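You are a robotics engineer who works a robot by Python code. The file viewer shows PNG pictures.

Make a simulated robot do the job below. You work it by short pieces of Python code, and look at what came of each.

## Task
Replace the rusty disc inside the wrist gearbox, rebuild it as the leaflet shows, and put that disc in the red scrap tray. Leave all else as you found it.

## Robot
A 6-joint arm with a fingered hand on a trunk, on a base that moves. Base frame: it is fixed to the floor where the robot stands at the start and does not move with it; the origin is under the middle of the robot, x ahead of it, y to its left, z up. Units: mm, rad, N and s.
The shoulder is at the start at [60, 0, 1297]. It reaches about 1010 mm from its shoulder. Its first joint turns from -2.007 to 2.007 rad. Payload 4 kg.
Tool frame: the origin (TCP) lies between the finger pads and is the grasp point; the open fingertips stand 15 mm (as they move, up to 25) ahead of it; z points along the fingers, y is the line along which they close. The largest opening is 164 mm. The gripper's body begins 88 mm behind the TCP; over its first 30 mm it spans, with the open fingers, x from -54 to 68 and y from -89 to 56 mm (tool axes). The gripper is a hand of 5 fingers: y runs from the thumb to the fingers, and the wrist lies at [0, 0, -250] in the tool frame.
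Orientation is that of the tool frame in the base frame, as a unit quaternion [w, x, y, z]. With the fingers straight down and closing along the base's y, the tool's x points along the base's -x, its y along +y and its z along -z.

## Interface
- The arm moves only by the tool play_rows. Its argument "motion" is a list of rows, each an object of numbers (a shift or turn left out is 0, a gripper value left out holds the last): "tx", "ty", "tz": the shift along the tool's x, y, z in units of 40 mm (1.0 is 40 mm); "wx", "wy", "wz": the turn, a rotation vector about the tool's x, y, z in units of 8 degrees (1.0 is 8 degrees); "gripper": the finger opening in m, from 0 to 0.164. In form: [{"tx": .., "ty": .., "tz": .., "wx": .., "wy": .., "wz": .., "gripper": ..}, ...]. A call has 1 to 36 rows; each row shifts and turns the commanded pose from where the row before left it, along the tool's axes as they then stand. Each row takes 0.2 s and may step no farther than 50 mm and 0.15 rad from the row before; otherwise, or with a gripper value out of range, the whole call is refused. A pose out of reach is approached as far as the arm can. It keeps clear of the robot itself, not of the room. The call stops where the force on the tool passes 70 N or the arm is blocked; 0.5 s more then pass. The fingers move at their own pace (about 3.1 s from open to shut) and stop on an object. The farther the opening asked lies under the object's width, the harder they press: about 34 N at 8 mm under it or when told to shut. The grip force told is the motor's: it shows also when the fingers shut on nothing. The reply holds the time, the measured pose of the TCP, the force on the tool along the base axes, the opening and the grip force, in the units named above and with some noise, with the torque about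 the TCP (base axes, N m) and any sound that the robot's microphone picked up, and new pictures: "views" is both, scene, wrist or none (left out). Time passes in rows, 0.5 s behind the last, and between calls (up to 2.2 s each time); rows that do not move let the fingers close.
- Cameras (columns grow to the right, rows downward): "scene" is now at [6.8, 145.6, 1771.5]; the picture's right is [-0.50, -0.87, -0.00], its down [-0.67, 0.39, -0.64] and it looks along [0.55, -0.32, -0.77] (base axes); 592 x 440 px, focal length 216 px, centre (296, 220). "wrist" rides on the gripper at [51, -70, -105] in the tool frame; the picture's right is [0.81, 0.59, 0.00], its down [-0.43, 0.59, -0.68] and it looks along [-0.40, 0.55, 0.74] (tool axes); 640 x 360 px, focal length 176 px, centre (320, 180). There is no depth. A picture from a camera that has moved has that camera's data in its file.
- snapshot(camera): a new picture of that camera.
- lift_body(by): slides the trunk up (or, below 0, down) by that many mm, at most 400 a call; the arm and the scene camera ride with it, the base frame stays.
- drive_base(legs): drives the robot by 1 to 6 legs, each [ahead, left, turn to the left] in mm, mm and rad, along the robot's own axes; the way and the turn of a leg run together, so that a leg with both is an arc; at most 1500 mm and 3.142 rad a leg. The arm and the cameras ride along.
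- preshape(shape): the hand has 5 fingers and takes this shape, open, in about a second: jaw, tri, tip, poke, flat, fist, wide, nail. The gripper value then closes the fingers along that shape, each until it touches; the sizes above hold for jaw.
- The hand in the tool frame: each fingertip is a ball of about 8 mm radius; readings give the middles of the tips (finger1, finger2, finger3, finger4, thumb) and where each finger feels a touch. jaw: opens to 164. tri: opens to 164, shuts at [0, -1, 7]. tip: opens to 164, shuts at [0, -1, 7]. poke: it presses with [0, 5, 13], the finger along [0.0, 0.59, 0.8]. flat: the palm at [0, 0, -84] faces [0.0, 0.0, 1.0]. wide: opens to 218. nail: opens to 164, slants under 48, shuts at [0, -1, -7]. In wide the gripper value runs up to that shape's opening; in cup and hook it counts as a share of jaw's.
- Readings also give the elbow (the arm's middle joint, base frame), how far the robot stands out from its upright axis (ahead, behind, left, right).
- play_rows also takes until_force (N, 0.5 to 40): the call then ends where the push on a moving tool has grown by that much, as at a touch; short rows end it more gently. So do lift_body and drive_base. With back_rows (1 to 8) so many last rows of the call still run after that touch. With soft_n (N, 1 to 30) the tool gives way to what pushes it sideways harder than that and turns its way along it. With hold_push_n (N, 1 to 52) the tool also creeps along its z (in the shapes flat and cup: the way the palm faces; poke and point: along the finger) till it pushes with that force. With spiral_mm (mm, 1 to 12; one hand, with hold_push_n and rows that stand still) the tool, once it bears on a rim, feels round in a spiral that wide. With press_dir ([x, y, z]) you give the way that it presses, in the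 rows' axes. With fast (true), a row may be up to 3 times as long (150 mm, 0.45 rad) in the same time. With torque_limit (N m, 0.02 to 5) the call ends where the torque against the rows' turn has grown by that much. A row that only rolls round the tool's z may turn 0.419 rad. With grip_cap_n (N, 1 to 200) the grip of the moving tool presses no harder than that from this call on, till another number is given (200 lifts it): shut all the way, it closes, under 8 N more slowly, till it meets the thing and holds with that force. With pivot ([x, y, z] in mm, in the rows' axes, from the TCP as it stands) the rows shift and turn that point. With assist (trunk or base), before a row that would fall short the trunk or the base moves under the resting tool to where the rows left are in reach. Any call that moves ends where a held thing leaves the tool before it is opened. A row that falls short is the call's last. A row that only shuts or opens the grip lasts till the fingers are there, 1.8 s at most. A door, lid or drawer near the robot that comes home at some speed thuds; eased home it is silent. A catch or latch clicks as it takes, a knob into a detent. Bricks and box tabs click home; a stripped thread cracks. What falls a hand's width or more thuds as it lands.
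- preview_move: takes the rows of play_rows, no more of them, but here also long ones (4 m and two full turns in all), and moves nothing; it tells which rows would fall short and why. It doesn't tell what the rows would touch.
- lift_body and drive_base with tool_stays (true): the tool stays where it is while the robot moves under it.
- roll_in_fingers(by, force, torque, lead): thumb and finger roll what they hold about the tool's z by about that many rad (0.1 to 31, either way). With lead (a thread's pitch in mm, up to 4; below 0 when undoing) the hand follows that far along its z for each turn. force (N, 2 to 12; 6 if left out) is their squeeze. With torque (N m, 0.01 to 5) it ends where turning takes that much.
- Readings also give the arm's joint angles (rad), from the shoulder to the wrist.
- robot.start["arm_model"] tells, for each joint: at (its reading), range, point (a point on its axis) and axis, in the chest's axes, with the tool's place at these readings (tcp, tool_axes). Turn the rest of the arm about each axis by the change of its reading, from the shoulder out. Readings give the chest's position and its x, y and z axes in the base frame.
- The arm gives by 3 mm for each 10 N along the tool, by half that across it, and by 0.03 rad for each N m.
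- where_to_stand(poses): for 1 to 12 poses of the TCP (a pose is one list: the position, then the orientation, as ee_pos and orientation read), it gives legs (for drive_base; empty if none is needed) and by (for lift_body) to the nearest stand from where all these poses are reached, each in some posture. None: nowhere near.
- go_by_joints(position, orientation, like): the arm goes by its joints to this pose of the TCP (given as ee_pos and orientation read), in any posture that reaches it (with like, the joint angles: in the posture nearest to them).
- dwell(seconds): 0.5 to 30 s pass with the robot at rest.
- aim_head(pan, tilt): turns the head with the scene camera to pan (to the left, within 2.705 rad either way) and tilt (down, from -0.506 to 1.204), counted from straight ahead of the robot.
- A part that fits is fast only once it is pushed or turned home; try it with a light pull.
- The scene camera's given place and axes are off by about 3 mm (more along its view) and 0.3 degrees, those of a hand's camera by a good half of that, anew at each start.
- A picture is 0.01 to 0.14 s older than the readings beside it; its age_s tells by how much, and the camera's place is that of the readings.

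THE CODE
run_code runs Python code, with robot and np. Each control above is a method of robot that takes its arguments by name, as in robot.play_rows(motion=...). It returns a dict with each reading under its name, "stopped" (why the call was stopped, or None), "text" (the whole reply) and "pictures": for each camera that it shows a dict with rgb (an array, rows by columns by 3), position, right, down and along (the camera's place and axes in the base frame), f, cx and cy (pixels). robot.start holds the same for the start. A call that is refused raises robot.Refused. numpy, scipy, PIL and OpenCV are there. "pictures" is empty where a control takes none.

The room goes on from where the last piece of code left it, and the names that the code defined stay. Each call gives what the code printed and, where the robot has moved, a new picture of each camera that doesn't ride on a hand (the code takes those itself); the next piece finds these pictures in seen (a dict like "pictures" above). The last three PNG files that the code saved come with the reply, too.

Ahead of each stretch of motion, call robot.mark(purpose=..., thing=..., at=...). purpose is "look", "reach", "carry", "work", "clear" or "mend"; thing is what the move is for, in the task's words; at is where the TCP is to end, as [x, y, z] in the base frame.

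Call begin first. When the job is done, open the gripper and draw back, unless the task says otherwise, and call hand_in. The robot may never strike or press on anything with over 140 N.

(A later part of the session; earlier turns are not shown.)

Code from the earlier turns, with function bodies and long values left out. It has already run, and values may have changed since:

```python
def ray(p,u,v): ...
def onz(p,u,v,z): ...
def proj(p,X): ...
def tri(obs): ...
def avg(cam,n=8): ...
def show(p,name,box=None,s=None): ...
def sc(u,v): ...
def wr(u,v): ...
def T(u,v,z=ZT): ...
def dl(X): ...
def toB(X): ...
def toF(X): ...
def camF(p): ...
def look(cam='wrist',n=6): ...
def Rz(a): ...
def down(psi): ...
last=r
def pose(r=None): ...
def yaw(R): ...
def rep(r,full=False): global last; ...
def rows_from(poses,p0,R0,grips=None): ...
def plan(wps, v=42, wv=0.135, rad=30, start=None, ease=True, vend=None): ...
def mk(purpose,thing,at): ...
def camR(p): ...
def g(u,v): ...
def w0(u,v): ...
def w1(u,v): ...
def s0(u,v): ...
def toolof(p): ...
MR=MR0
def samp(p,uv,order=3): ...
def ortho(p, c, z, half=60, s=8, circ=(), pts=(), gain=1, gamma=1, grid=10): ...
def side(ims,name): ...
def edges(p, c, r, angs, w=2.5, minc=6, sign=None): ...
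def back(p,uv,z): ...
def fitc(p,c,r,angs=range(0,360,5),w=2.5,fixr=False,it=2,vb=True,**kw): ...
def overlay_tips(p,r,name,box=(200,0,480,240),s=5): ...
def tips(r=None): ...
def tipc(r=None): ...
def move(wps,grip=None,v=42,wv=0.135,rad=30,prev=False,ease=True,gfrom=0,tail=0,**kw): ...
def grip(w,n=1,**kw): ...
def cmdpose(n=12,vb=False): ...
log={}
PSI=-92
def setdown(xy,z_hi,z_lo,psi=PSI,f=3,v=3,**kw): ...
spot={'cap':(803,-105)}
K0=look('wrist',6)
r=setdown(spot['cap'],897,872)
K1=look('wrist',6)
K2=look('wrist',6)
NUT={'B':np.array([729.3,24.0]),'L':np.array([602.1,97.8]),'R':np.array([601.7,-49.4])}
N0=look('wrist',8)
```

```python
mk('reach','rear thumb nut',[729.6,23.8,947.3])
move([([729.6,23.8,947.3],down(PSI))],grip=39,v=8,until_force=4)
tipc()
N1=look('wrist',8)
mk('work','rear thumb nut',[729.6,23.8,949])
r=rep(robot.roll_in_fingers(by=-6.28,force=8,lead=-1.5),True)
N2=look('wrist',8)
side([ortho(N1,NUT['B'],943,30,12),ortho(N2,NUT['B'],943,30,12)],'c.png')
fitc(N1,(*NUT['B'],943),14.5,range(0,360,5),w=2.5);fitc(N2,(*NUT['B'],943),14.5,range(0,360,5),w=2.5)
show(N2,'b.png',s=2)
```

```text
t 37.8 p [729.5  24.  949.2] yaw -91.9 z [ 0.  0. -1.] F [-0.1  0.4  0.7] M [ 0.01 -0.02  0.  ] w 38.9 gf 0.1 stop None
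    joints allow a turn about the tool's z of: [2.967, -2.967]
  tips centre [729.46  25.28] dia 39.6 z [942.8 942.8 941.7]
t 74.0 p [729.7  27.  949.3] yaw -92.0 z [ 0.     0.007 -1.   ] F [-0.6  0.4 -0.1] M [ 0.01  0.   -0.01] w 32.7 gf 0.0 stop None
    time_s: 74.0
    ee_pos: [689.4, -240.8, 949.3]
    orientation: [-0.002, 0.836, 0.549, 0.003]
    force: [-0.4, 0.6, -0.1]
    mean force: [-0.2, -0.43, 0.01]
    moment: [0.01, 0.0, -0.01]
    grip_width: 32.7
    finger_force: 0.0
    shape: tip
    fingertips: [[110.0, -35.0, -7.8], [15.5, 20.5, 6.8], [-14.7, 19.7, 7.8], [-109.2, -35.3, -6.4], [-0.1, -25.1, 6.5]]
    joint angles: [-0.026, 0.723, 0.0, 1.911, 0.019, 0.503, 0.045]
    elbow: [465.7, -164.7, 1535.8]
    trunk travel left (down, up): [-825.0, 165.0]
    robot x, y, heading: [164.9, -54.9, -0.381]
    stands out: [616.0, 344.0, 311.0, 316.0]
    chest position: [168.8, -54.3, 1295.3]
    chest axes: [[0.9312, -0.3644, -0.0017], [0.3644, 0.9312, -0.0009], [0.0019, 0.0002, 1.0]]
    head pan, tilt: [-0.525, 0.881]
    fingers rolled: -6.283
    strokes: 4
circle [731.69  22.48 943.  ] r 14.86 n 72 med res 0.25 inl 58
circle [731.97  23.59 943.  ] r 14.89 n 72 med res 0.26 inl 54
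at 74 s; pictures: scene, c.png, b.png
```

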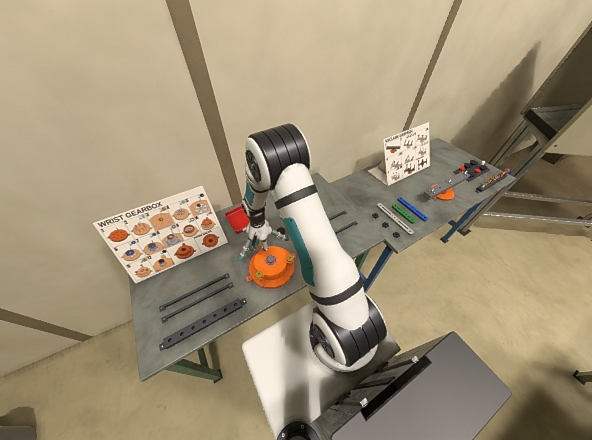

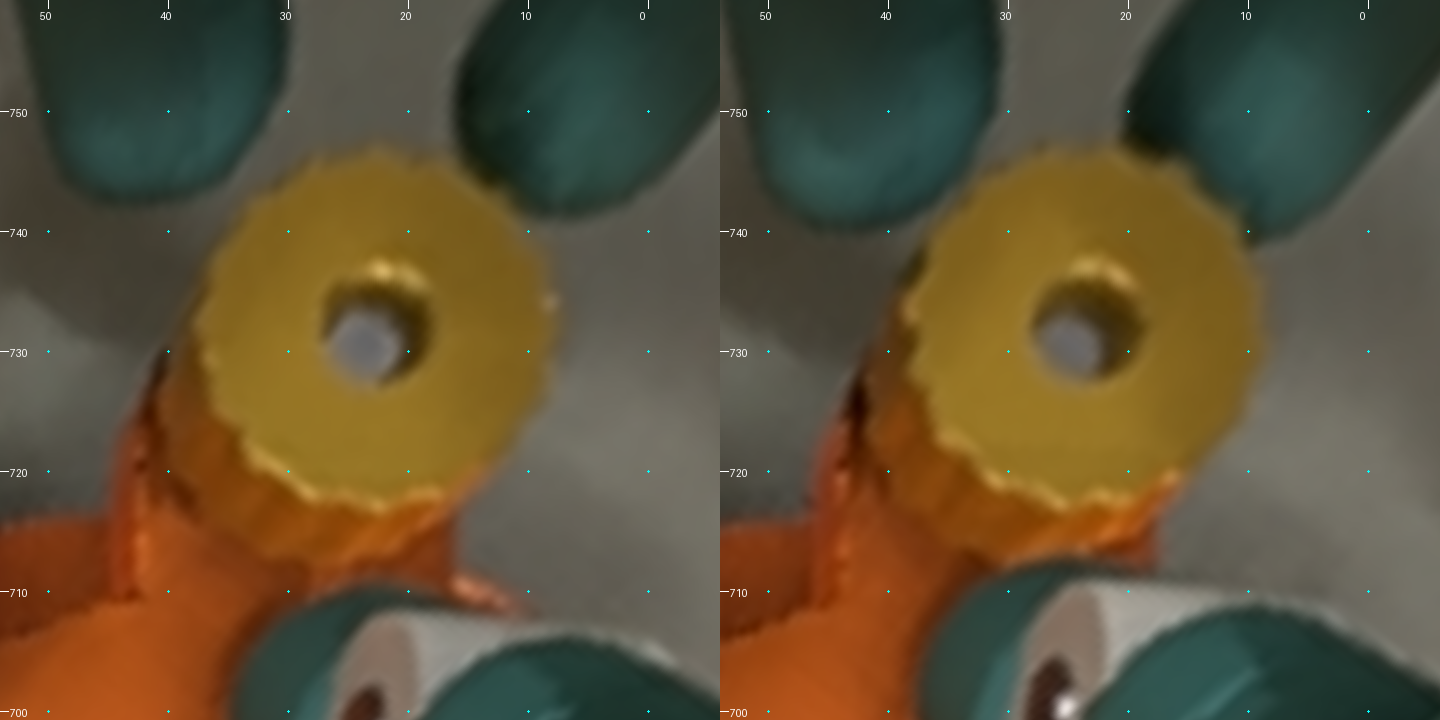

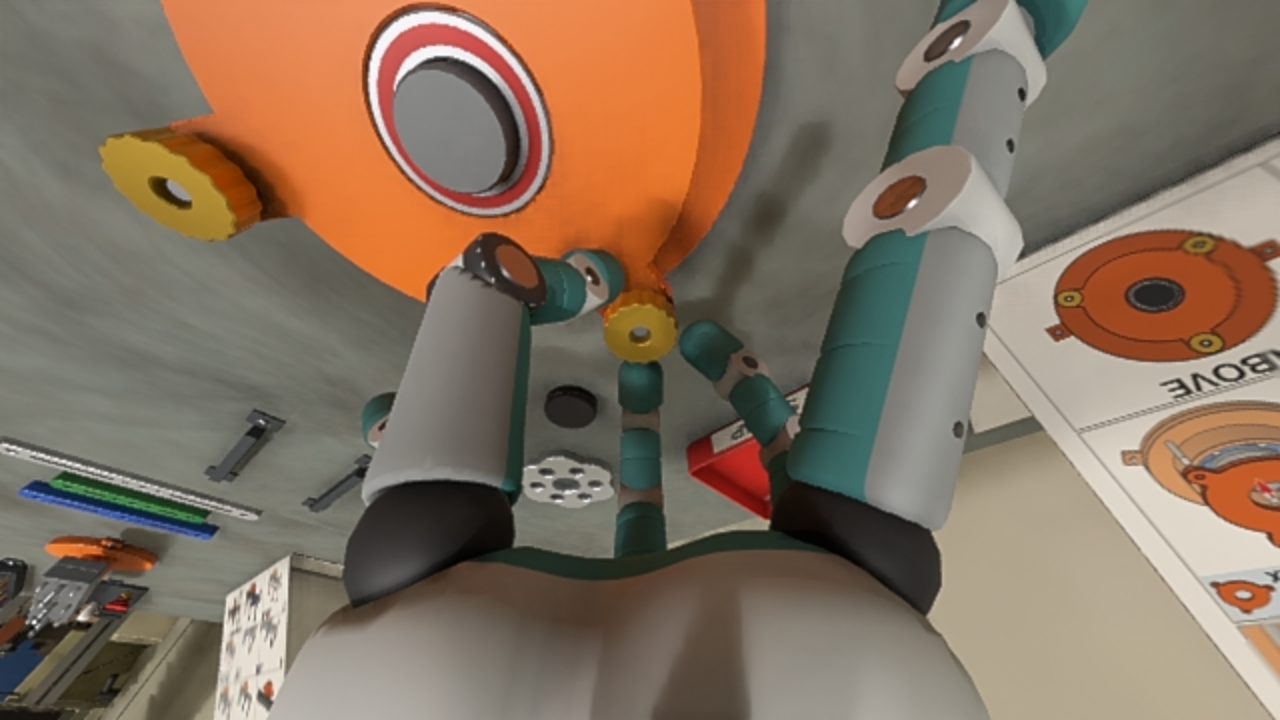

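```python
mk('work','rear thumb nut',[729.6,23.8,955])
r=rep(robot.roll_in_fingers(by=-31,force=8,lead=-1.0))
N3=look('wrist',8)
side([ortho(N2,NUT['B'],943,30,12),ortho(N3,NUT['B'],943,30,12)],'c.png')
cmdpose(vb=True);tipc()
```

```text
t 148.6 p [732.   25.  952.8] yaw 58.0 z [-0.008 -0.012 -1.   ] F [-0.  -0.2  0.1] M [ 0.01 -0.01  0.02] w 36.1 gf 0.1 stop None
    mean force: [-0.29, 0.05, -0.07]
    fingers rolled: -15.184
    strokes: 8
  cmd [730.52  25.28 952.3 ] yaw 58.2 [-0.0065 -0.0121 -0.9999] meas-cmd [ 1.5 -0.3  0.5]
  tips centre [732.76  25.47] dia 34.9 z [946.6 945.4 946.9]
at 149 s; pictures: scene, c.png
```

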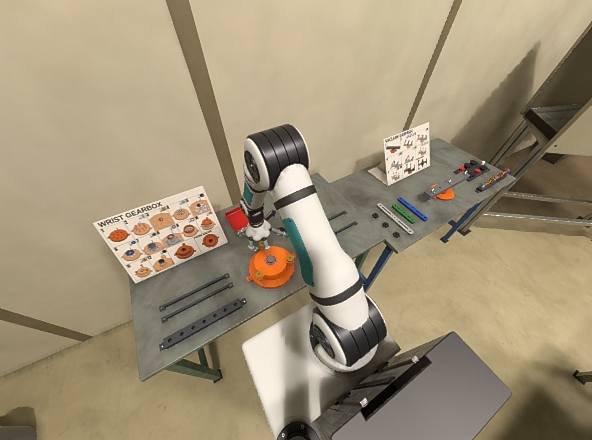

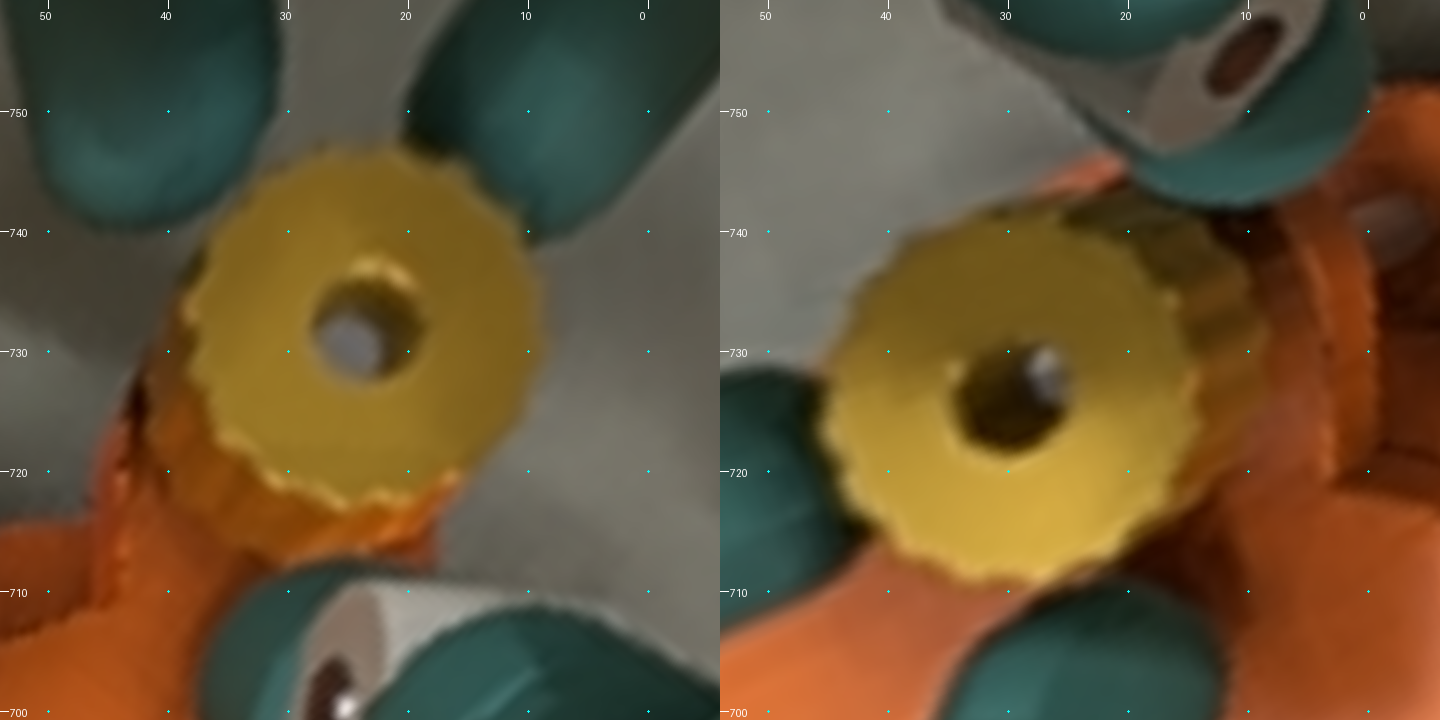

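```python
print(r['text']);print({k:v for k,v in r.items() if k not in('text','pictures')})
show(N3,'a.png',s=2)
side([ortho(N2,(680,24),931,90,4),ortho(N3,(680,24),931,90,4)],'c.png')
print(N3['position'],toolof(N3)[0])
```

```text
time_s: 148.6
ee_pos: [690.8, -243.5, 952.8]
orientation: [-0.007, -0.314, 0.949, -0.002]
force: [-0.1, -0.2, 0.1]
mean force: [-0.29, 0.05, -0.07]
moment: [0.01, -0.01, 0.02]
grip_width: 36.1
finger_force: 0.1
shape: tip
fingertips: [[112.3, -36.9, -9.8], [14.5, 19.9, 6.4], [-14.1, 21.4, 7.2], [-111.7, -36.8, -10.9], [-0.3, -25.8, 5.9]]
joint angles: [-0.037, 0.724, 0.0, 1.899, -0.024, 0.525, -2.525]
elbow: [469.5, -166.4, 1533.7]
trunk travel left (down, up): [-825.0, 165.0]
robot x, y, heading: [164.9, -54.9, -0.381]
stands out: [661.0, 344.0, 311.0, 316.0]
chest position: [168.8, -54.3, 1295.3]
chest axes: [[0.9312, -0.3644, -0.0017], [0.3644, 0.9312, -0.0009], [0.0019, 0.0002, 1.0]]
head pan, tilt: [-0.525, 0.881]
fingers rolled: -15.184
strokes: 8
{'stopped': None, 'time_s': 148.6, 'ee_pos': [690.8, -243.5, 952.8], 'orientation': [-0.007, -0.314, 0.949, -0.002], 'force': [-0.1, -0.2, 0.1], 'mean force': [-0.29, 0.05, -0.07], 'moment': [0.01, -0.01, 0.02], 'grip_width': 36.1, 'finger_force': 0.1, 'shape': 'tip', 'fingertips': [[112.3, -36.9, -9.8], [14.5, 19.9, 6.4], [-14.1, 21.4, 7.2], [-111.7, -36.8, -10.9], [-0.3, -25.8, 5.9]], 'joint angles': [-0.037, 0.724, 0.0, 1.899, -0.024, 0.525, -2.525], 'elbow': [469.5, -166.4, 1533.7], 'trunk travel left (down, up)': [-825.0, 165.0], 'robot x, y, heading': [164.9, -54.9, -0.381], 'stands out': [661.0, 344.0, 311.0, 316.0], 'chest position': [168.8, -54.3, 1295.3], 'chest axes': [[0.9312, -0.3644, -0.0017], [0.3644, 0.9312, -0.0009], [0.0019, 0.0002, 1.0]], 'head pan, tilt': [-0.525, 0.881],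 'fingers rolled': -15.184, 'strokes': 8}
[ 762.86259917  -53.80431945 1058.5       ] [729.91659184  25.06853362 951.98688508]
at 149 s; pictures: a.png, c.png
```

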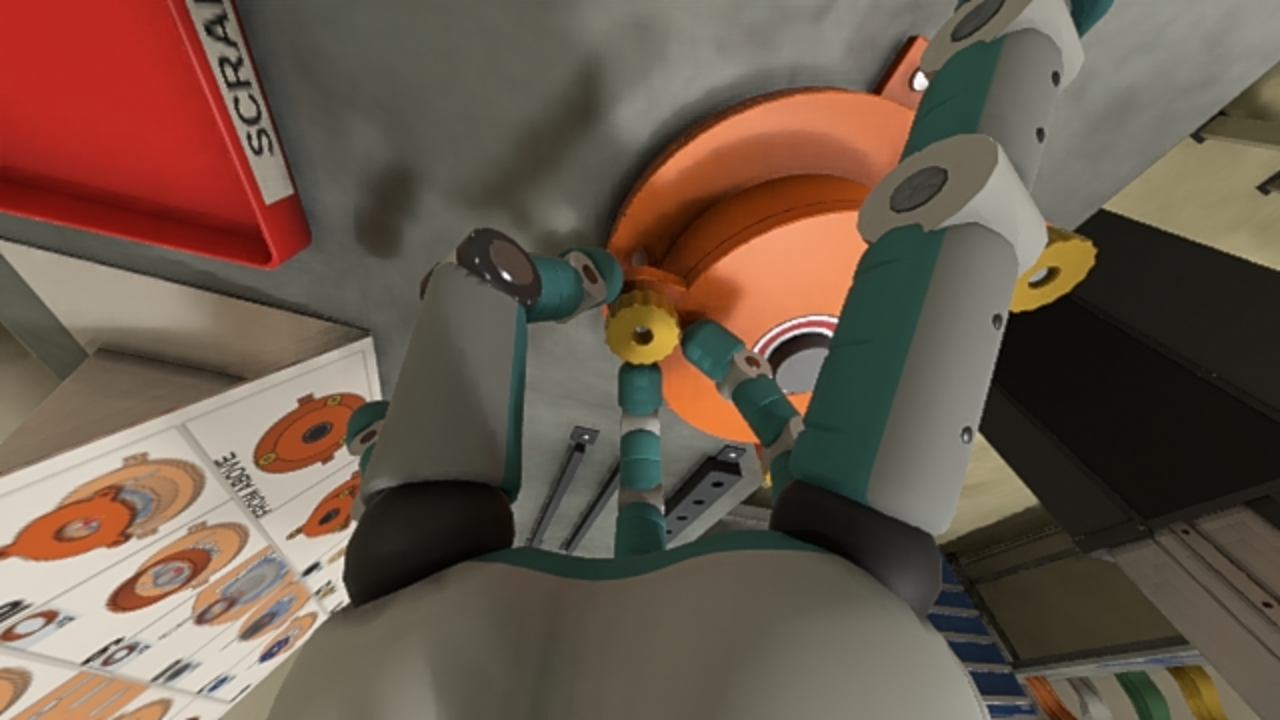

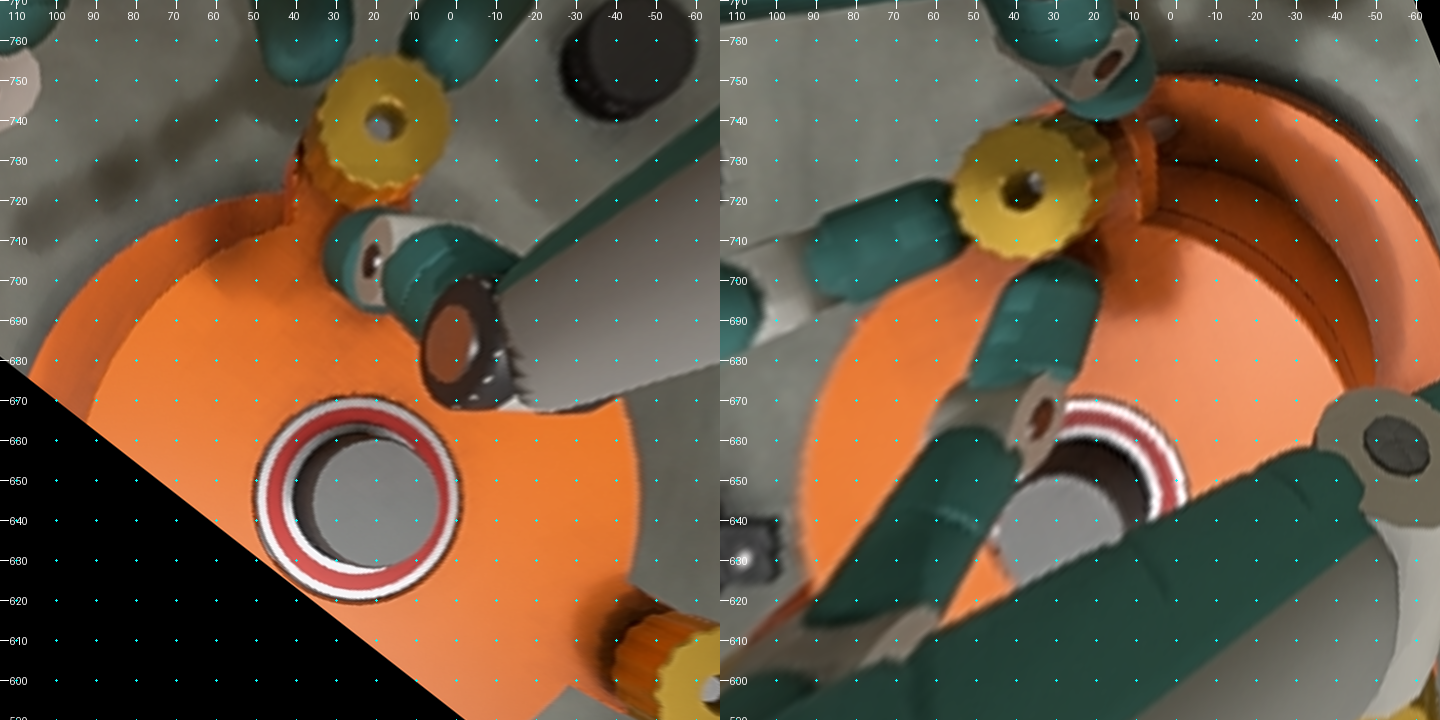

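```python
def zfrom(p,capp,zapp,ctrue):
    o=p['position'];d=np.array(capp[:2])-o[:2];t=np.array(ctrue[:2])-o[:2]
    k=(t@d)/(d@d);return o[2]+(zapp-o[2])*k,(t-k*d).round(2)
for nm,G,guess in(('N0',N0,(729.7,23.5)),('N1',N1,(731.7,22.5)),('N2',N2,(732,23.5)),('N3',N3,(726,30.3))):
    print(nm)
    an=range(0,360,4) if nm!='N3' else range(-72,10,3)
    c,_,_=fitc(G,(644.5,24,931),26.2,an,w=1.5,sign=(1,0,-1),fixr=(nm=='N3'))
    n,rr,_=fitc(G,(*guess,943),15,range(0,360,5),w=2)
    z,e=zfrom(G,n,943,c[:2]+[85,0]);print('  z %.1f'%z,e,'r %.2f'%(rr*(G['position'][2]-z)/(G['position'][2]-943)))
```

```text
N0
circle [644.16  23.91 931.  ] r 25.92 n 90 med res 0.10 inl 90
circle [729.69  23.48 943.  ] r 14.76 n 72 med res 0.21 inl 57
  z 944.0 [0.02 0.02] r 14.65
N1
circle [645.65  23.25 931.  ] r 25.97 n 90 med res 0.09 inl 84
circle [731.63  22.5  943.  ] r 14.81 n 72 med res 0.26 inl 59
  z 944.6 [-0. -0.] r 14.61
N2
circle [645.39  24.78 931.  ] r 25.88 n 90 med res 0.09 inl 90
circle [732.   23.6 943. ] r 14.87 n 72 med res 0.30 inl 54
  z 945.5 [-0.02 -0.03] r 14.54
N3
circle [644.73  22.68 931.  ] r 26.20 n 28 med res 0.05 inl 28
circle [726.16  29.85 943.  ] r 15.43 n 72 med res 0.32 inl 48
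  z 953.1 [0.36 0.16] r 14.08
at 149 s; pictures: none, as the robot has not moved
```

```python
mk('work','rear thumb nut',[729.6,23.8,958])
r=rep(robot.roll_in_fingers(by=-20,force=8,lead=-2.0))
N4=look('wrist',8)
side([ortho(N4,NUT['B'],953,30,12)],'c.png');show(N4,'a.png',s=2)
cmdpose(vb=True);tipc()
```

```text
t 180.5 p [731.   25.  957.8] yaw 58.2 z [-0.013 -0.016 -1.   ] F [-0.9 -0.7 -1.1] M [-0.    0.06  0.04] w 24.9 gf 8.1 stop it has come off its thread and is still held
    touch: [-, [9.0, 10.9, 6.2], [-8.6, 12.4, 6.8], -, [0.2, -14.8, 5.8]]
    fingers rolled: -6.283
    strokes: 3
    stopped: it has come off its thread and is still held
  cmd [730.23  26.12 958.77] yaw 58.3 [-0.0107 -0.0151 -0.9998] meas-cmd [ 0.7 -1.1 -1. ]
  tips centre [731.19  25.47] dia 24.7 z [951.8 950.3 951.8]
at 180 s; pictures: scene, c.png, a.png
```

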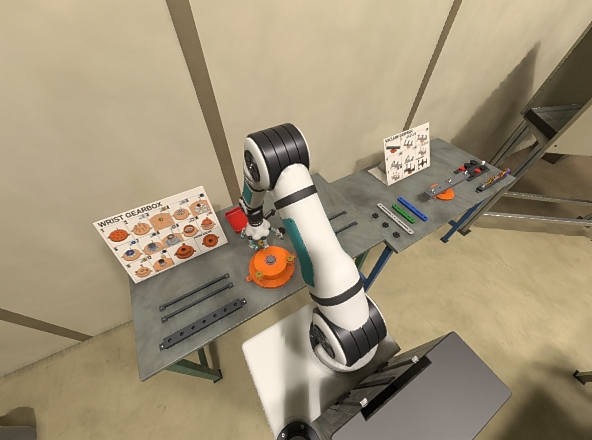

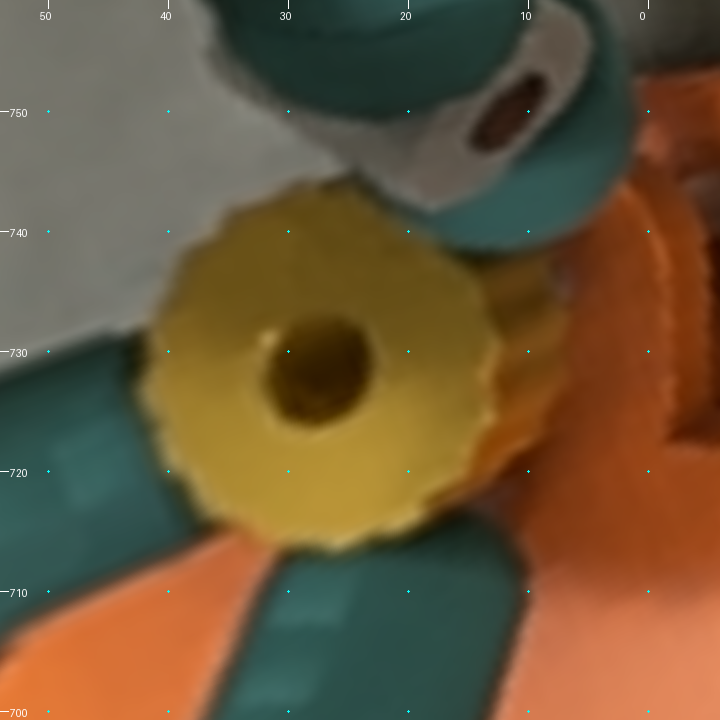

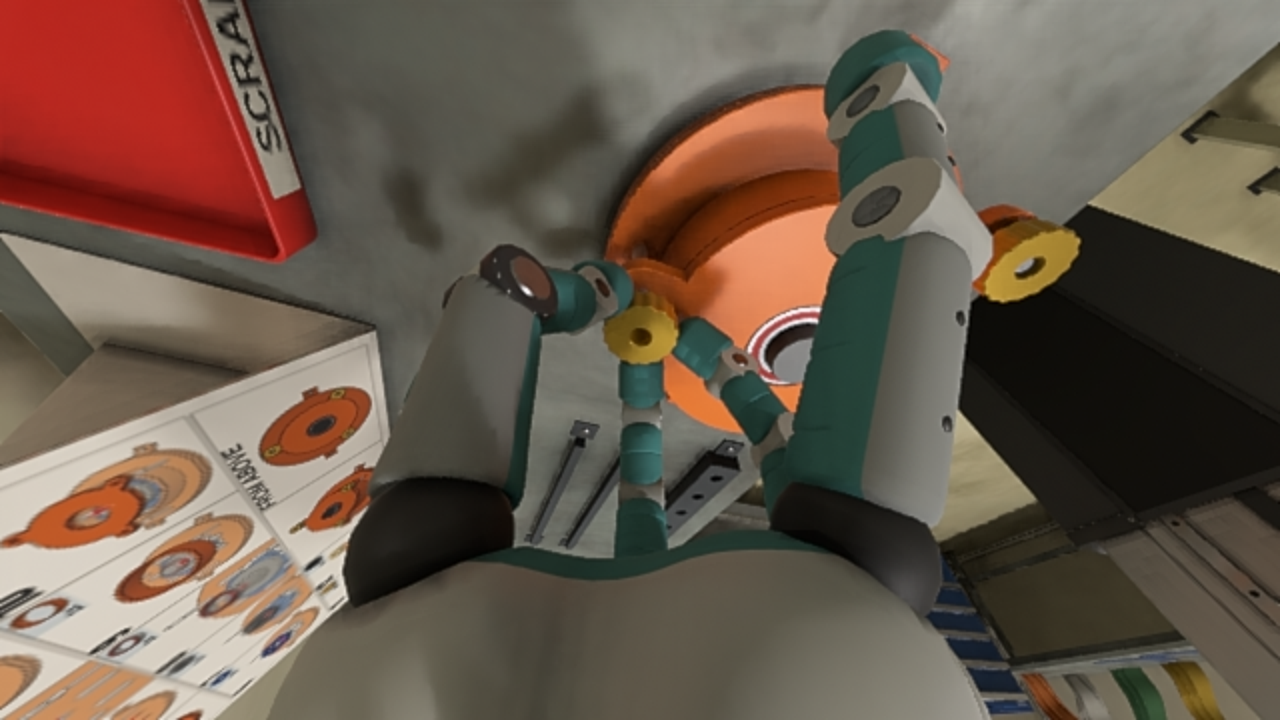

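```python
print(last['fingertips'],last['joint angles'])
log['nutB_off']=(pose(),cmdpose(),last['fingertips'],N4)
spot.update(B=(795,170),L=(795,232),R=(795,294))
mk('carry','rear thumb nut',[*spot['B'],875])
p0,R0=cmdpose()
move([(p0+[0,0,22],down(50)),([790,165,965],down(-70)),([*spot['B'],890],down(PSI))],v=36,wv=0.145,rad=40)
print(last['fingertips'])
r=setdown(spot['B'],890,868,v=2.5,f=2.5)
tipc();print(r['fingertips']);cmdpose(vb=True)
K1=look('wrist',6);show(K1,'c.png',(220,20,460,220),5)
```

```text
[[89.6, -29.1, 4.9], [12.0, 16.0, 6.3], [-11.8, 17.1, 7.3], [-89.1, -29.2, 6.0], [0.4, -20.3, 6.0]] [-0.038, 0.712, 0.0, 1.899, -0.03, 0.543, -2.522]
t 184.8 p [795.3 169.4 888.5] yaw -92.0 z [ 0.  0. -1.] F [ 0.2 -0.9 -1.1] M [-0.04 -0.01 -0.03] w 24.6 gf 16.5 stop None
    touch: [-, [8.3, 10.7, 6.3], [-9.4, 11.7, 7.2], -, [0.1, -13.6, 6.3]]
    joints allow a turn about the tool's z of: [2.618, -3.316]
[[89.6, -29.1, 4.9], [12.0, 16.0, 6.3], [-11.8, 17.1, 7.3], [-89.1, -29.2, 6.0], [0.1, -19.9, 5.7]]
t 186.8 p [794.4 169.1 876.8] yaw -92.0 z [ 0.  0. -1.] F [ 0.9 -0.2  1.1] M [-0.02 -0.03 -0.03] w 24.5 gf 15.6 stop stopped in row 7: the force on the tool changed by as much as was asked; the commanded pose now lies on the row's line, as far along as the tool got
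    touch: [-, [9.8, 10.8, 6.3], [-8.8, 12.3, 6.9], -, [-1.0, -13.3, 6.0]]
    joints allow a turn about the tool's z of: [2.618, -3.316]
    stopped in row 7: the force on the tool changed by as much as was asked; the commanded pose now lies on the row's line, as far along as the tool got
  tips centre [794.29 169.65] dia 23.6 z [870.5 870.  871.1]
[[89.6, -29.1, 4.9], [12.0, 16.0, 6.3], [-12.1, 15.1, 6.8], [-89.1, -29.2, 6.0], [0.1, -19.9, 5.7]]
  cmd [795.36 169.78 876.8 ] yaw -91.9 [ 1.6e-03 -6.0e-04 -1.0e+00] meas-cmd [-1.  -0.7 -0. ]
at 187 s; pictures: scene, c.png
```

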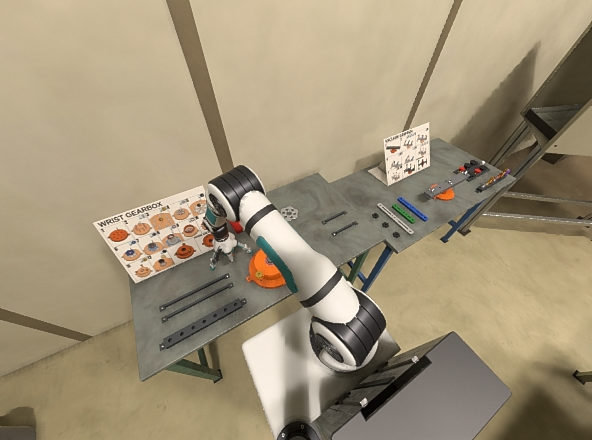

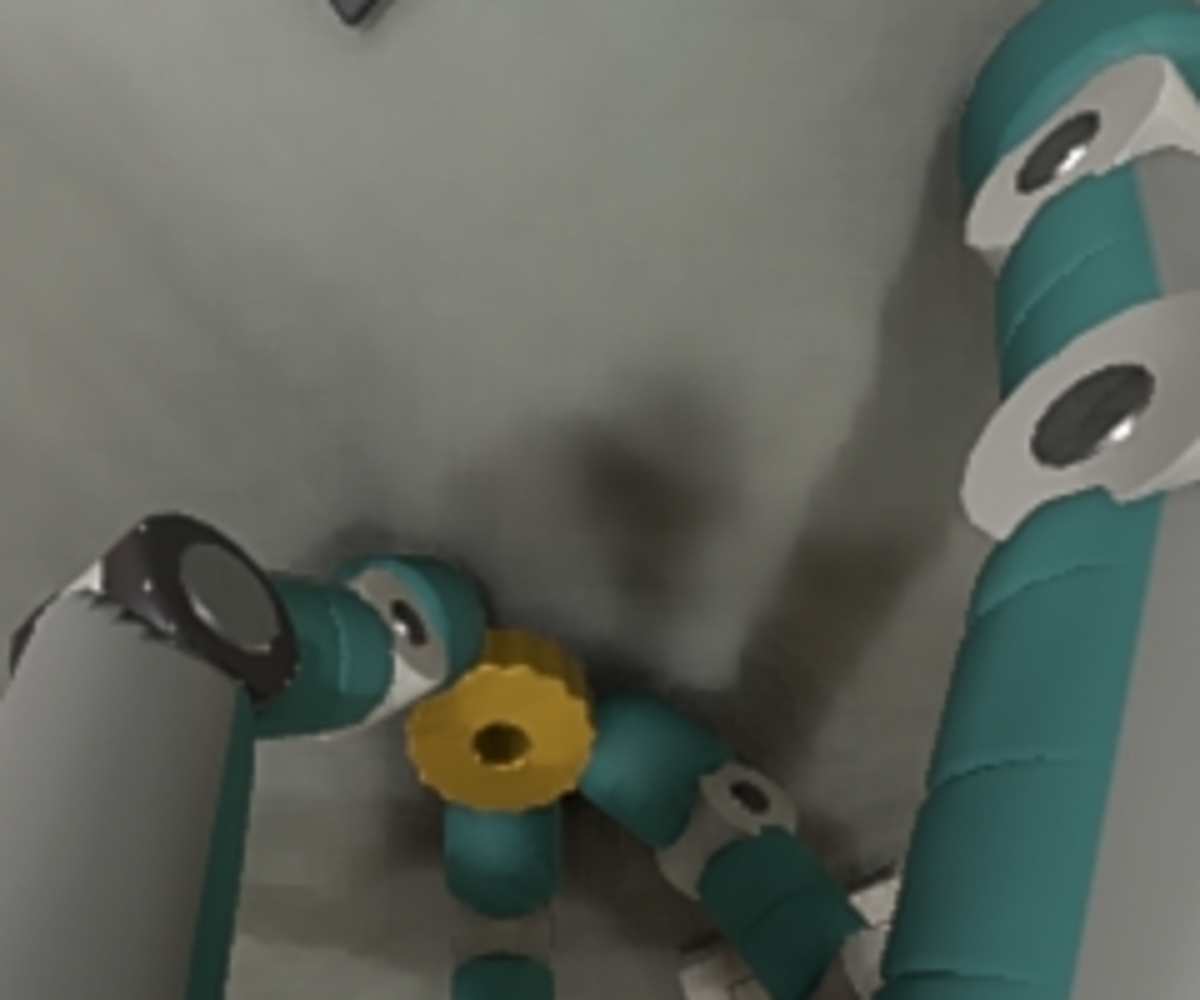

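```python
log['nutB_set']=(pose(),cmdpose(),last['fingertips'],K1)
def release(w,thing,up=None):
    p0,_=pose();mk('clear',thing,p0+[0,0,30])
    r=grip(w,2);return r
def go(wps,**kw):
    r=move(wps,**kw)
    if r['stopped'] and 'held thing left' in r['stopped'] and r['finger_force']<3:
        r=move(wps,**kw)
    return r
release(39,'rear thumb nut')
log['nutB_rel']=look('wrist',6)
mk('reach','left thumb nut',[*NUT['L'],966])
go([([795,170,950],down(-105)),([740,150,990],down(-140)),([*NUT['L'],990],down(-205)),([*NUT['L'],966],down(-222))],v=36,wv=0.145,rad=40)
N0=look('wrist',8);show(N0,'b.png',s=2)
side([ortho(N0,NUT['L'],944.3,30,12),ortho(log['nutB_rel'],spot['B'],873,30,12)],'c.png')
fitc(N0,(*NUT['L'],944.3),14.6,range(0,360,5),w=2.5);print(toolof(N0)[0]);cmdpose(vb=True)
```

```text
t 188.3 p [794.1 169.  876.6] yaw -92.0 z [ 0.  0. -1.] F [-1.3  0.  -0.4] M [-0.01 -0.   -0.05] w 39.8 gf 0.1 stop None
    mean force: [0.32, 0.14, 0.89]
    joints allow a turn about the tool's z of: [2.618, -3.316]
  tips centre [793.4  169.49] dia 38.6 z [869.1 870.4 872. ]
t 192.4 p [601.6  97.8 966.7] yaw 137.9 z [ 0.002 -0.002 -1.   ] F [ 0.3 -0.2  0. ] M [ 0.03  0.01 -0.01] w 39.8 gf 0.0 stop None
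    joints allow a turn about the tool's z of: [0.349, -5.585]
circle [599.3   95.51 944.3 ] r 14.29 n 72 med res 0.16 inl 65
[599.1515556   96.85433741 965.65731579]
  cmd [601.83  97.19 966.02] yaw 138.1 [ 8.0e-04  1.1e-03 -1.0e+00] meas-cmd [-0.2  0.6  0.7]
at 192 s; pictures: scene, b.png, c.png
```

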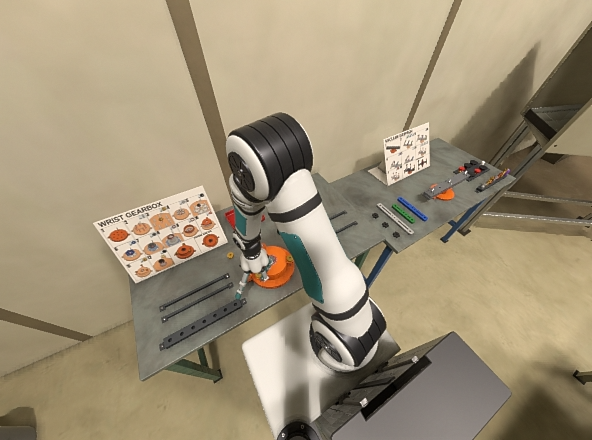

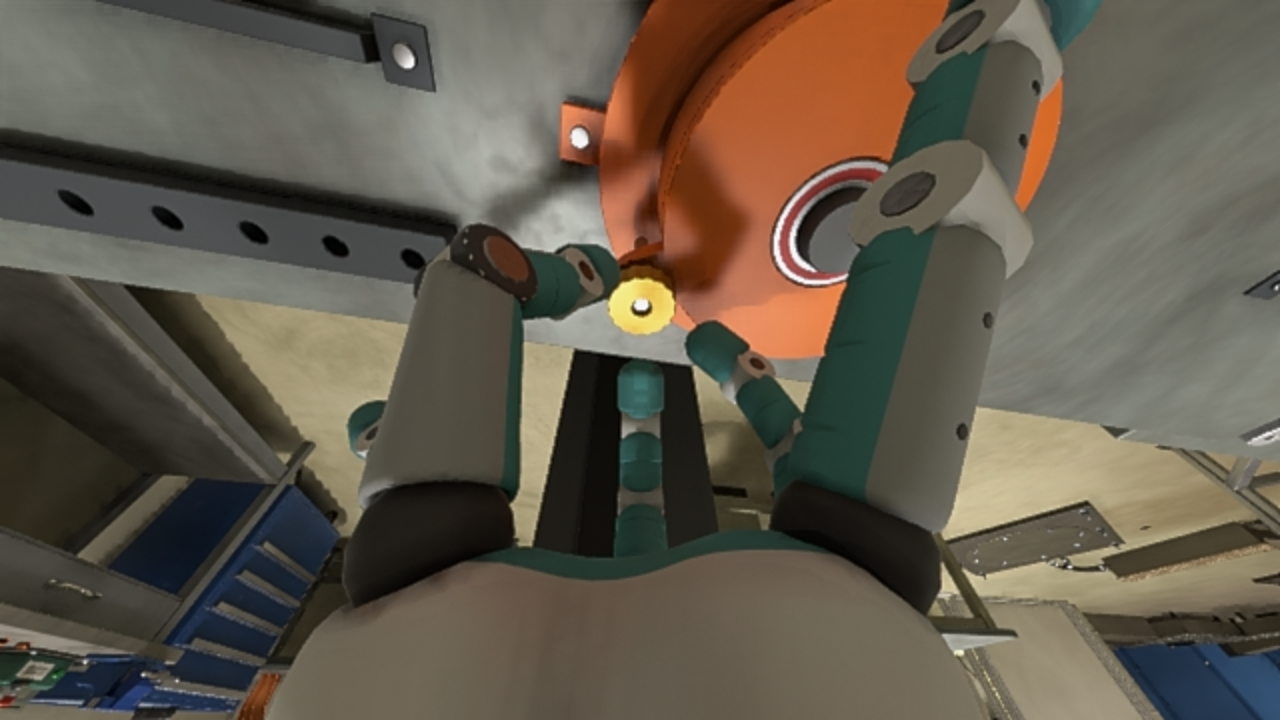

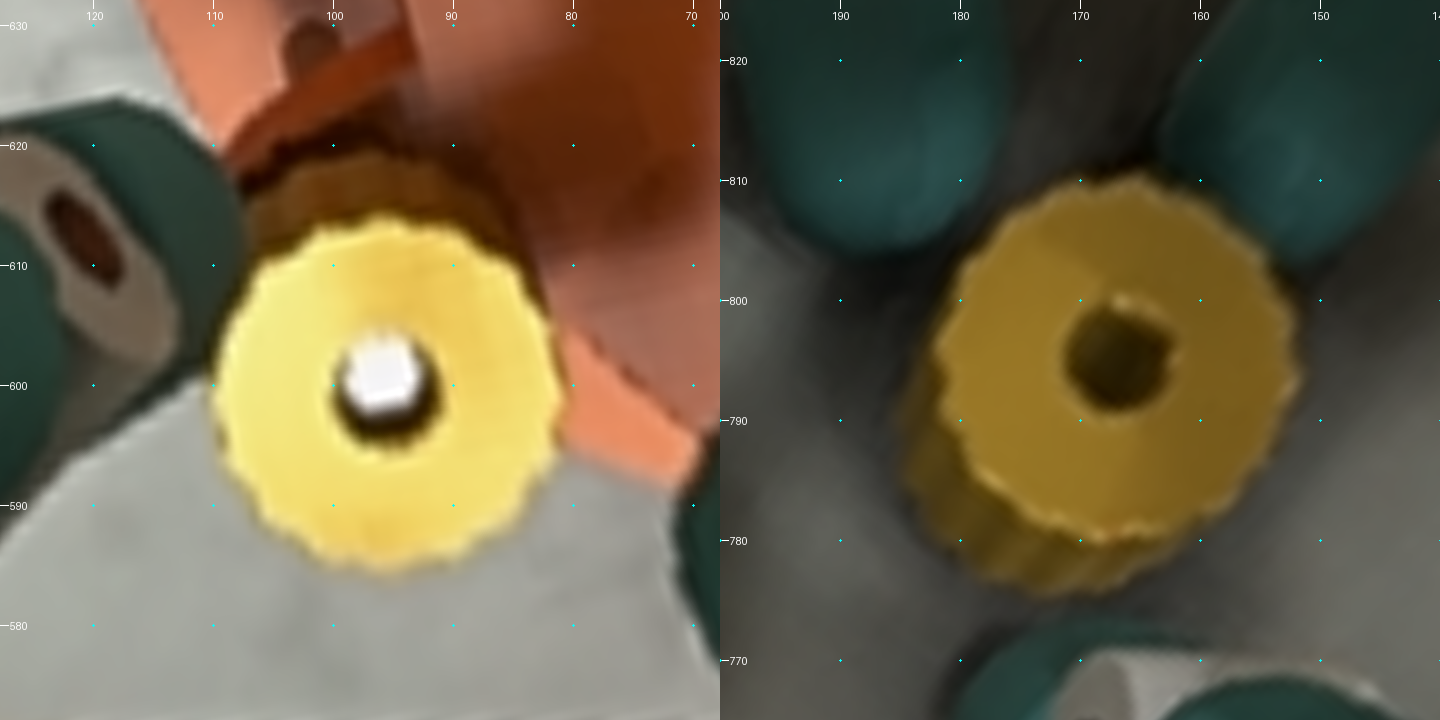

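```python
for nm,G,g,z,rr in(('cap_grip',log['cap_grip'][3],(644.6,23.5),944,20.6),('cap_set',log['cap_set'][3],(804,-107),873,20.6),('cap_rel',log['cap_rel'],(804,-107),873,20.6),('nutB_set',log['nutB_set'][3],(795,167),873.3,14.6),('nutB_rel',log['nutB_rel'],(795,167),873.3,14.6)):
    c,r_,_=fitc(G,(*g,z),rr,range(0,360,4),w=2)
    R=camR(G)@MR.T
    key=nm.replace('rel','set')
    print(nm,'cam->obj in tool',(R.T@(c-G['position'])).round(2),'cam->reading',(R.T@(log[key][0][0]-G['position'])).round(2))
```

```text
circle [645.2   22.96 944.  ] r 20.43 n 90 med res 0.39 inl 52
cap_grip cam->obj in tool [-50.48  70.15 106.88] cam->reading [-49.74  69.5  104.78]
circle [ 804.95 -107.02  873.  ] r 20.72 n 88 med res 0.55 inl 42
cap_set cam->obj in tool [-51.62  71.82 108.5 ] cam->reading [-52.53  71.23 106.8 ]
circle [ 804.34 -107.09  873.  ] r 20.76 n 84 med res 0.35 inl 52
cap_rel cam->obj in tool [-51.64  71.18 108.62] cam->reading [-52.46  71.2  106.92]
circle [795.07 166.99 873.3 ] r 14.76 n 90 med res 0.26 inl 78
nutB_set cam->obj in tool [-51.69  71.12 108.27] cam->reading [-49.58  70.36 104.78]
circle [794.73 167.11 873.3 ] r 14.84 n 90 med res 0.19 inl 83
nutB_rel cam->obj in tool [-51.46  70.91 108.12] cam->reading [-49.46  70.49 104.62]
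at 192 s; pictures: none, as the robot has not moved
```

```python
MP=np.array([51.0,-70.4,-106.0])
def axis_at(G,z):
    p,R=toolof(G);return p+R[:,2]*(z-p[2])/R[2,2]
def aim(G,c):
    # commanded xy that puts the grasp axis on c (as measured in picture G)
    pc,Rc=cmdpose();pt,_=toolof(G)
    t=pc[:2]+(np.array(c[:2])-pt[:2]);print('  off',(np.array(c[:2])-pt[:2]).round(2),'aim',t.round(2),'camz-cmdz %.1f'%(pt[2]-pc[2]));return t
t=aim(N0,(599.3,95.5))
mk('reach','left thumb nut',[*t,947.3])
move([([*t,947.3],down(-222))],v=8,until_force=4)
mk('work','left thumb nut',[*t,957])
r=rep(robot.roll_in_fingers(by=-31,force=8,lead=-2.0))
N3=look('wrist',8);show(N3,'b.png',s=2)
```

```text
off [ 0.32 -0.57] aim [602.27  96.63] camz-cmdz -0.8
t 193.6 p [601.7  97.8 948.3] yaw 138.0 z [-0.001 -0.004 -1.   ] F [ 0.9  0.  -0.6] M [-0.02  0.01 -0.03] w 39.8 gf 0.0 stop None
    joints allow a turn about the tool's z of: [0.349, -5.585]
t 259.6 p [602.6  98.6 953.8] yaw 78.0 z [-0.009 -0.013 -1.   ] F [-0.4 -0.6 -0.4] M [-0.04  0.02 -0.01] w 37.5 gf 0.2 stop None
    mean force: [-0.59, 0.15, -0.18]
    fingers rolled: -17.802
    strokes: 6
at 260 s; pictures: scene, b.png
```

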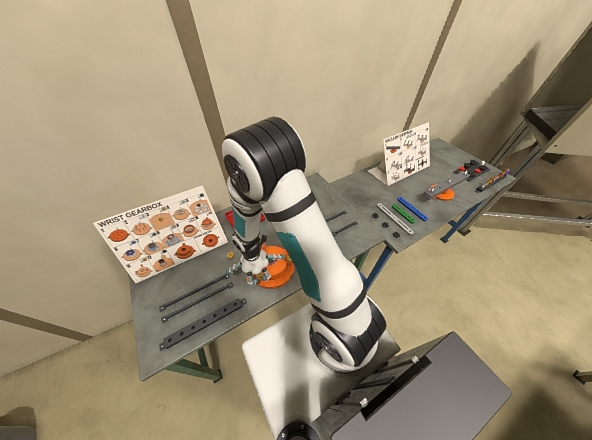

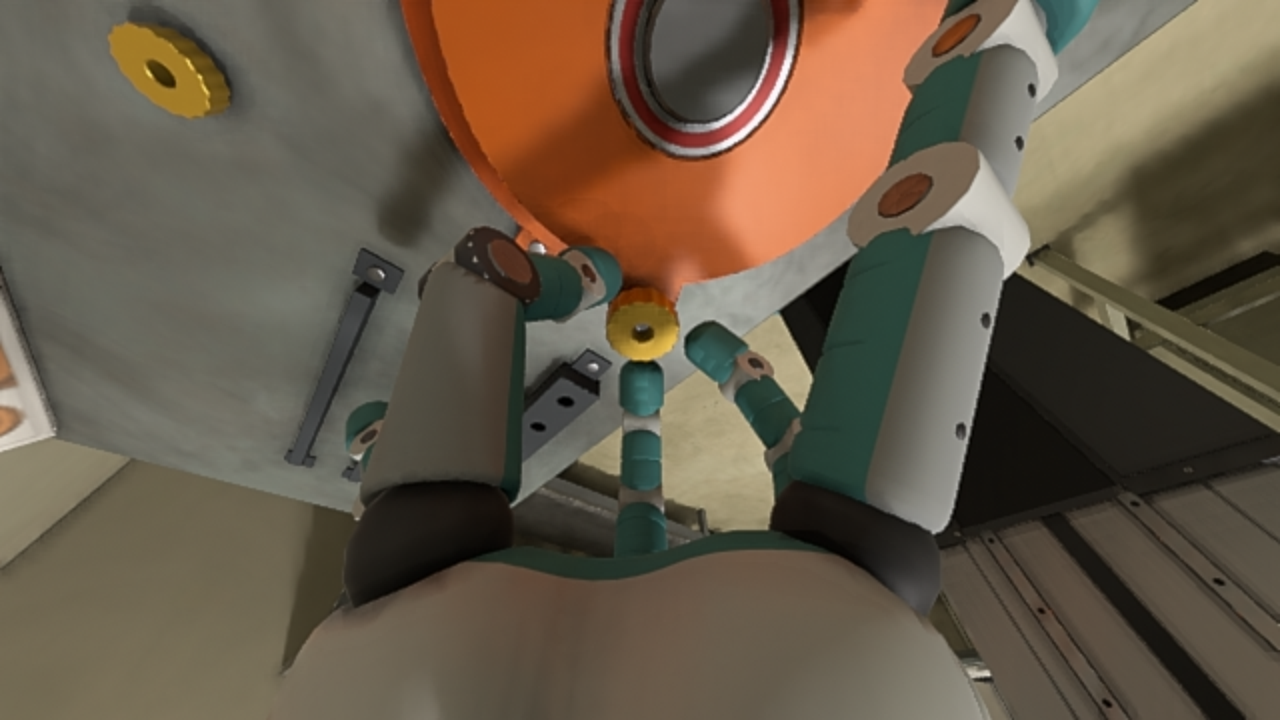

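```python
r=rep(robot.roll_in_fingers(by=-20,force=8,lead=-2.0))
N4=look('wrist',8);show(N4,'b.png',s=2);tipc();cmdpose(vb=True)
```

```text
t 303.4 p [601.5  97.5 959.7] yaw 78.0 z [-0.007 -0.02  -1.   ] F [-0.7 -0.9  0. ] M [ 0.02 -0.01  0.02] w 25.2 gf 7.7 stop it has come off its thread and is still held
    touch: [-, [9.5, 10.6, 6.0], [-7.3, 10.7, 6.8], -, [1.0, -13.8, 5.9]]
    fingers rolled: -9.425
    strokes: 4
    stopped: it has come off its thread and is still held
  tips centre [601.06  96.14] dia 24.9 z [953.6 952.1 953.2]
  cmd [601.12  97.55 961.03] yaw 77.8 [-0.0065 -0.0188 -0.9998] meas-cmd [ 0.4 -0.  -1.3]
at 303 s; pictures: scene, b.png
```

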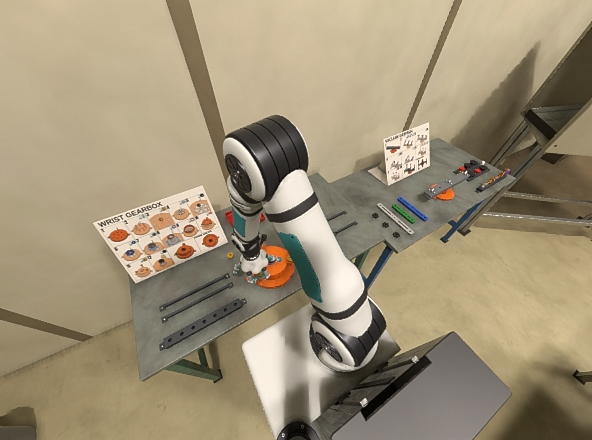

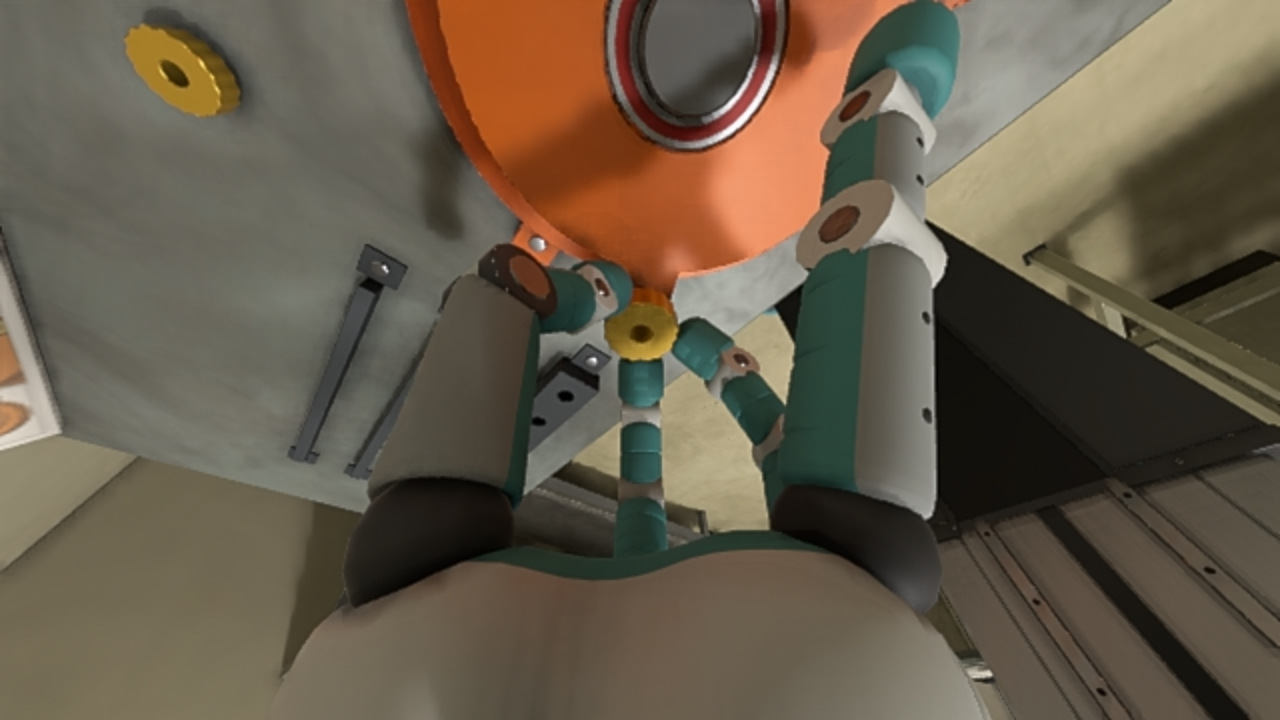

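```python
mk('carry','left thumb nut',[*spot['L'],876])
p0,R0=cmdpose()
move([(p0+[0,0,22],down(70)),([730,200,965],down(-30)),([*spot['L'],930],down(-80)),([*spot['L'],888],down(PSI))],v=36,wv=0.145,rad=40)
r=setdown(spot['L'],888,868,v=2.5,f=2.5)
tipc();log['nutL_set']=(pose(),cmdpose(vb=True),last['fingertips'])
assert r['stopped']
release(39,'left thumb nut')
log['nutL_rel']=look('wrist',6)
mk('reach','right thumb nut',[*NUT['R'],966])
go([([*spot['L'],975],None),([*NUT['R'],995],down(-108)),([*NUT['R'],966],down(-110))],v=42,wv=0.145,rad=50)
N0=look('wrist',8);show(N0,'b.png',s=2)
side([ortho(N0,NUT['R'],944.3,30,12),ortho(log['nutL_rel'],spot['L'],873,30,12)],'c.png')
c,_,_=fitc(N0,(*NUT['R'],944.3),14.6,range(0,360,5),w=2.5);t=aim(N0,c)
```

```text
t 308.4 p [794.7 231.3 886.9] yaw -91.6 z [ 0.003 -0.002 -1.   ] F [ 1.   0.6 -0.2] M [-0.03 -0.   -0.02] w 24.2 gf 16.2 stop None
    touch: [-, [8.9, 11.0, 5.9], [-8.4, 12.5, 5.8], -, [-0.3, -13.9, 7.0]]
    joints allow a turn about the tool's z of: [2.618, -3.316]
t 310.2 p [795.5 231.  879.2] yaw -92.2 z [ 0.002 -0.004 -1.   ] F [0.1 0.4 0.7] M [ 0.02  0.03 -0.01] w 24.7 gf 16.1 stop stopped in row 6: the force on the tool changed by as much as was asked; the commanded pose now lies on the row's line, as far along as the tool got
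    touch: [-, [9.8, 11.6, 6.2], [-9.0, 11.3, 5.6], -, [-0.1, -15.2, 6.6]]
    joints allow a turn about the tool's z of: [2.618, -3.316]
    stopped in row 6: the force on the tool changed by as much as was asked; the commanded pose now lies on the row's line, as far along as the tool got
  tips centre [795.85 230.99] dia 22.8 z [872.8 872.7 872.3]
  cmd [794.85 231.69 879.28] yaw -92.0 [-8.e-04  5.e-04 -1.e+00] meas-cmd [ 0.7 -0.7 -0.1]
t 311.9 p [794.4 230.5 876.9] yaw -92.2 z [ 0.002 -0.004 -1.   ] F [ 0.1 -0.2 -0.4] M [-0.01 -0.    0.02] w 39.6 gf 0.0 stop None
    mean force: [-0.14, -0.23, 0.67]
    joints allow a turn about the tool's z of: [2.618, -3.316]
  tips centre [794.02 231.13] dia 38.2 z [869.9 871.  869.6]
t 315.0 p [602.6 -50.8 966.1] yaw -109.7 z [-0.004 -0.001 -1.   ] F [-0.2  0.1  0.2] M [-0.01  0.01  0.01] w 39.6 gf 0.1 stop None
    joints allow a turn about the tool's z of: [2.793, -3.142]
circle [604.02 -51.98 944.3 ] r 14.64 n 72 med res 0.31 inl 57
  off [ 2.22 -0.68] aim [603.9  -50.44] camz-cmdz -0.3
at 315 s; pictures: scene, b.png, c.png
```

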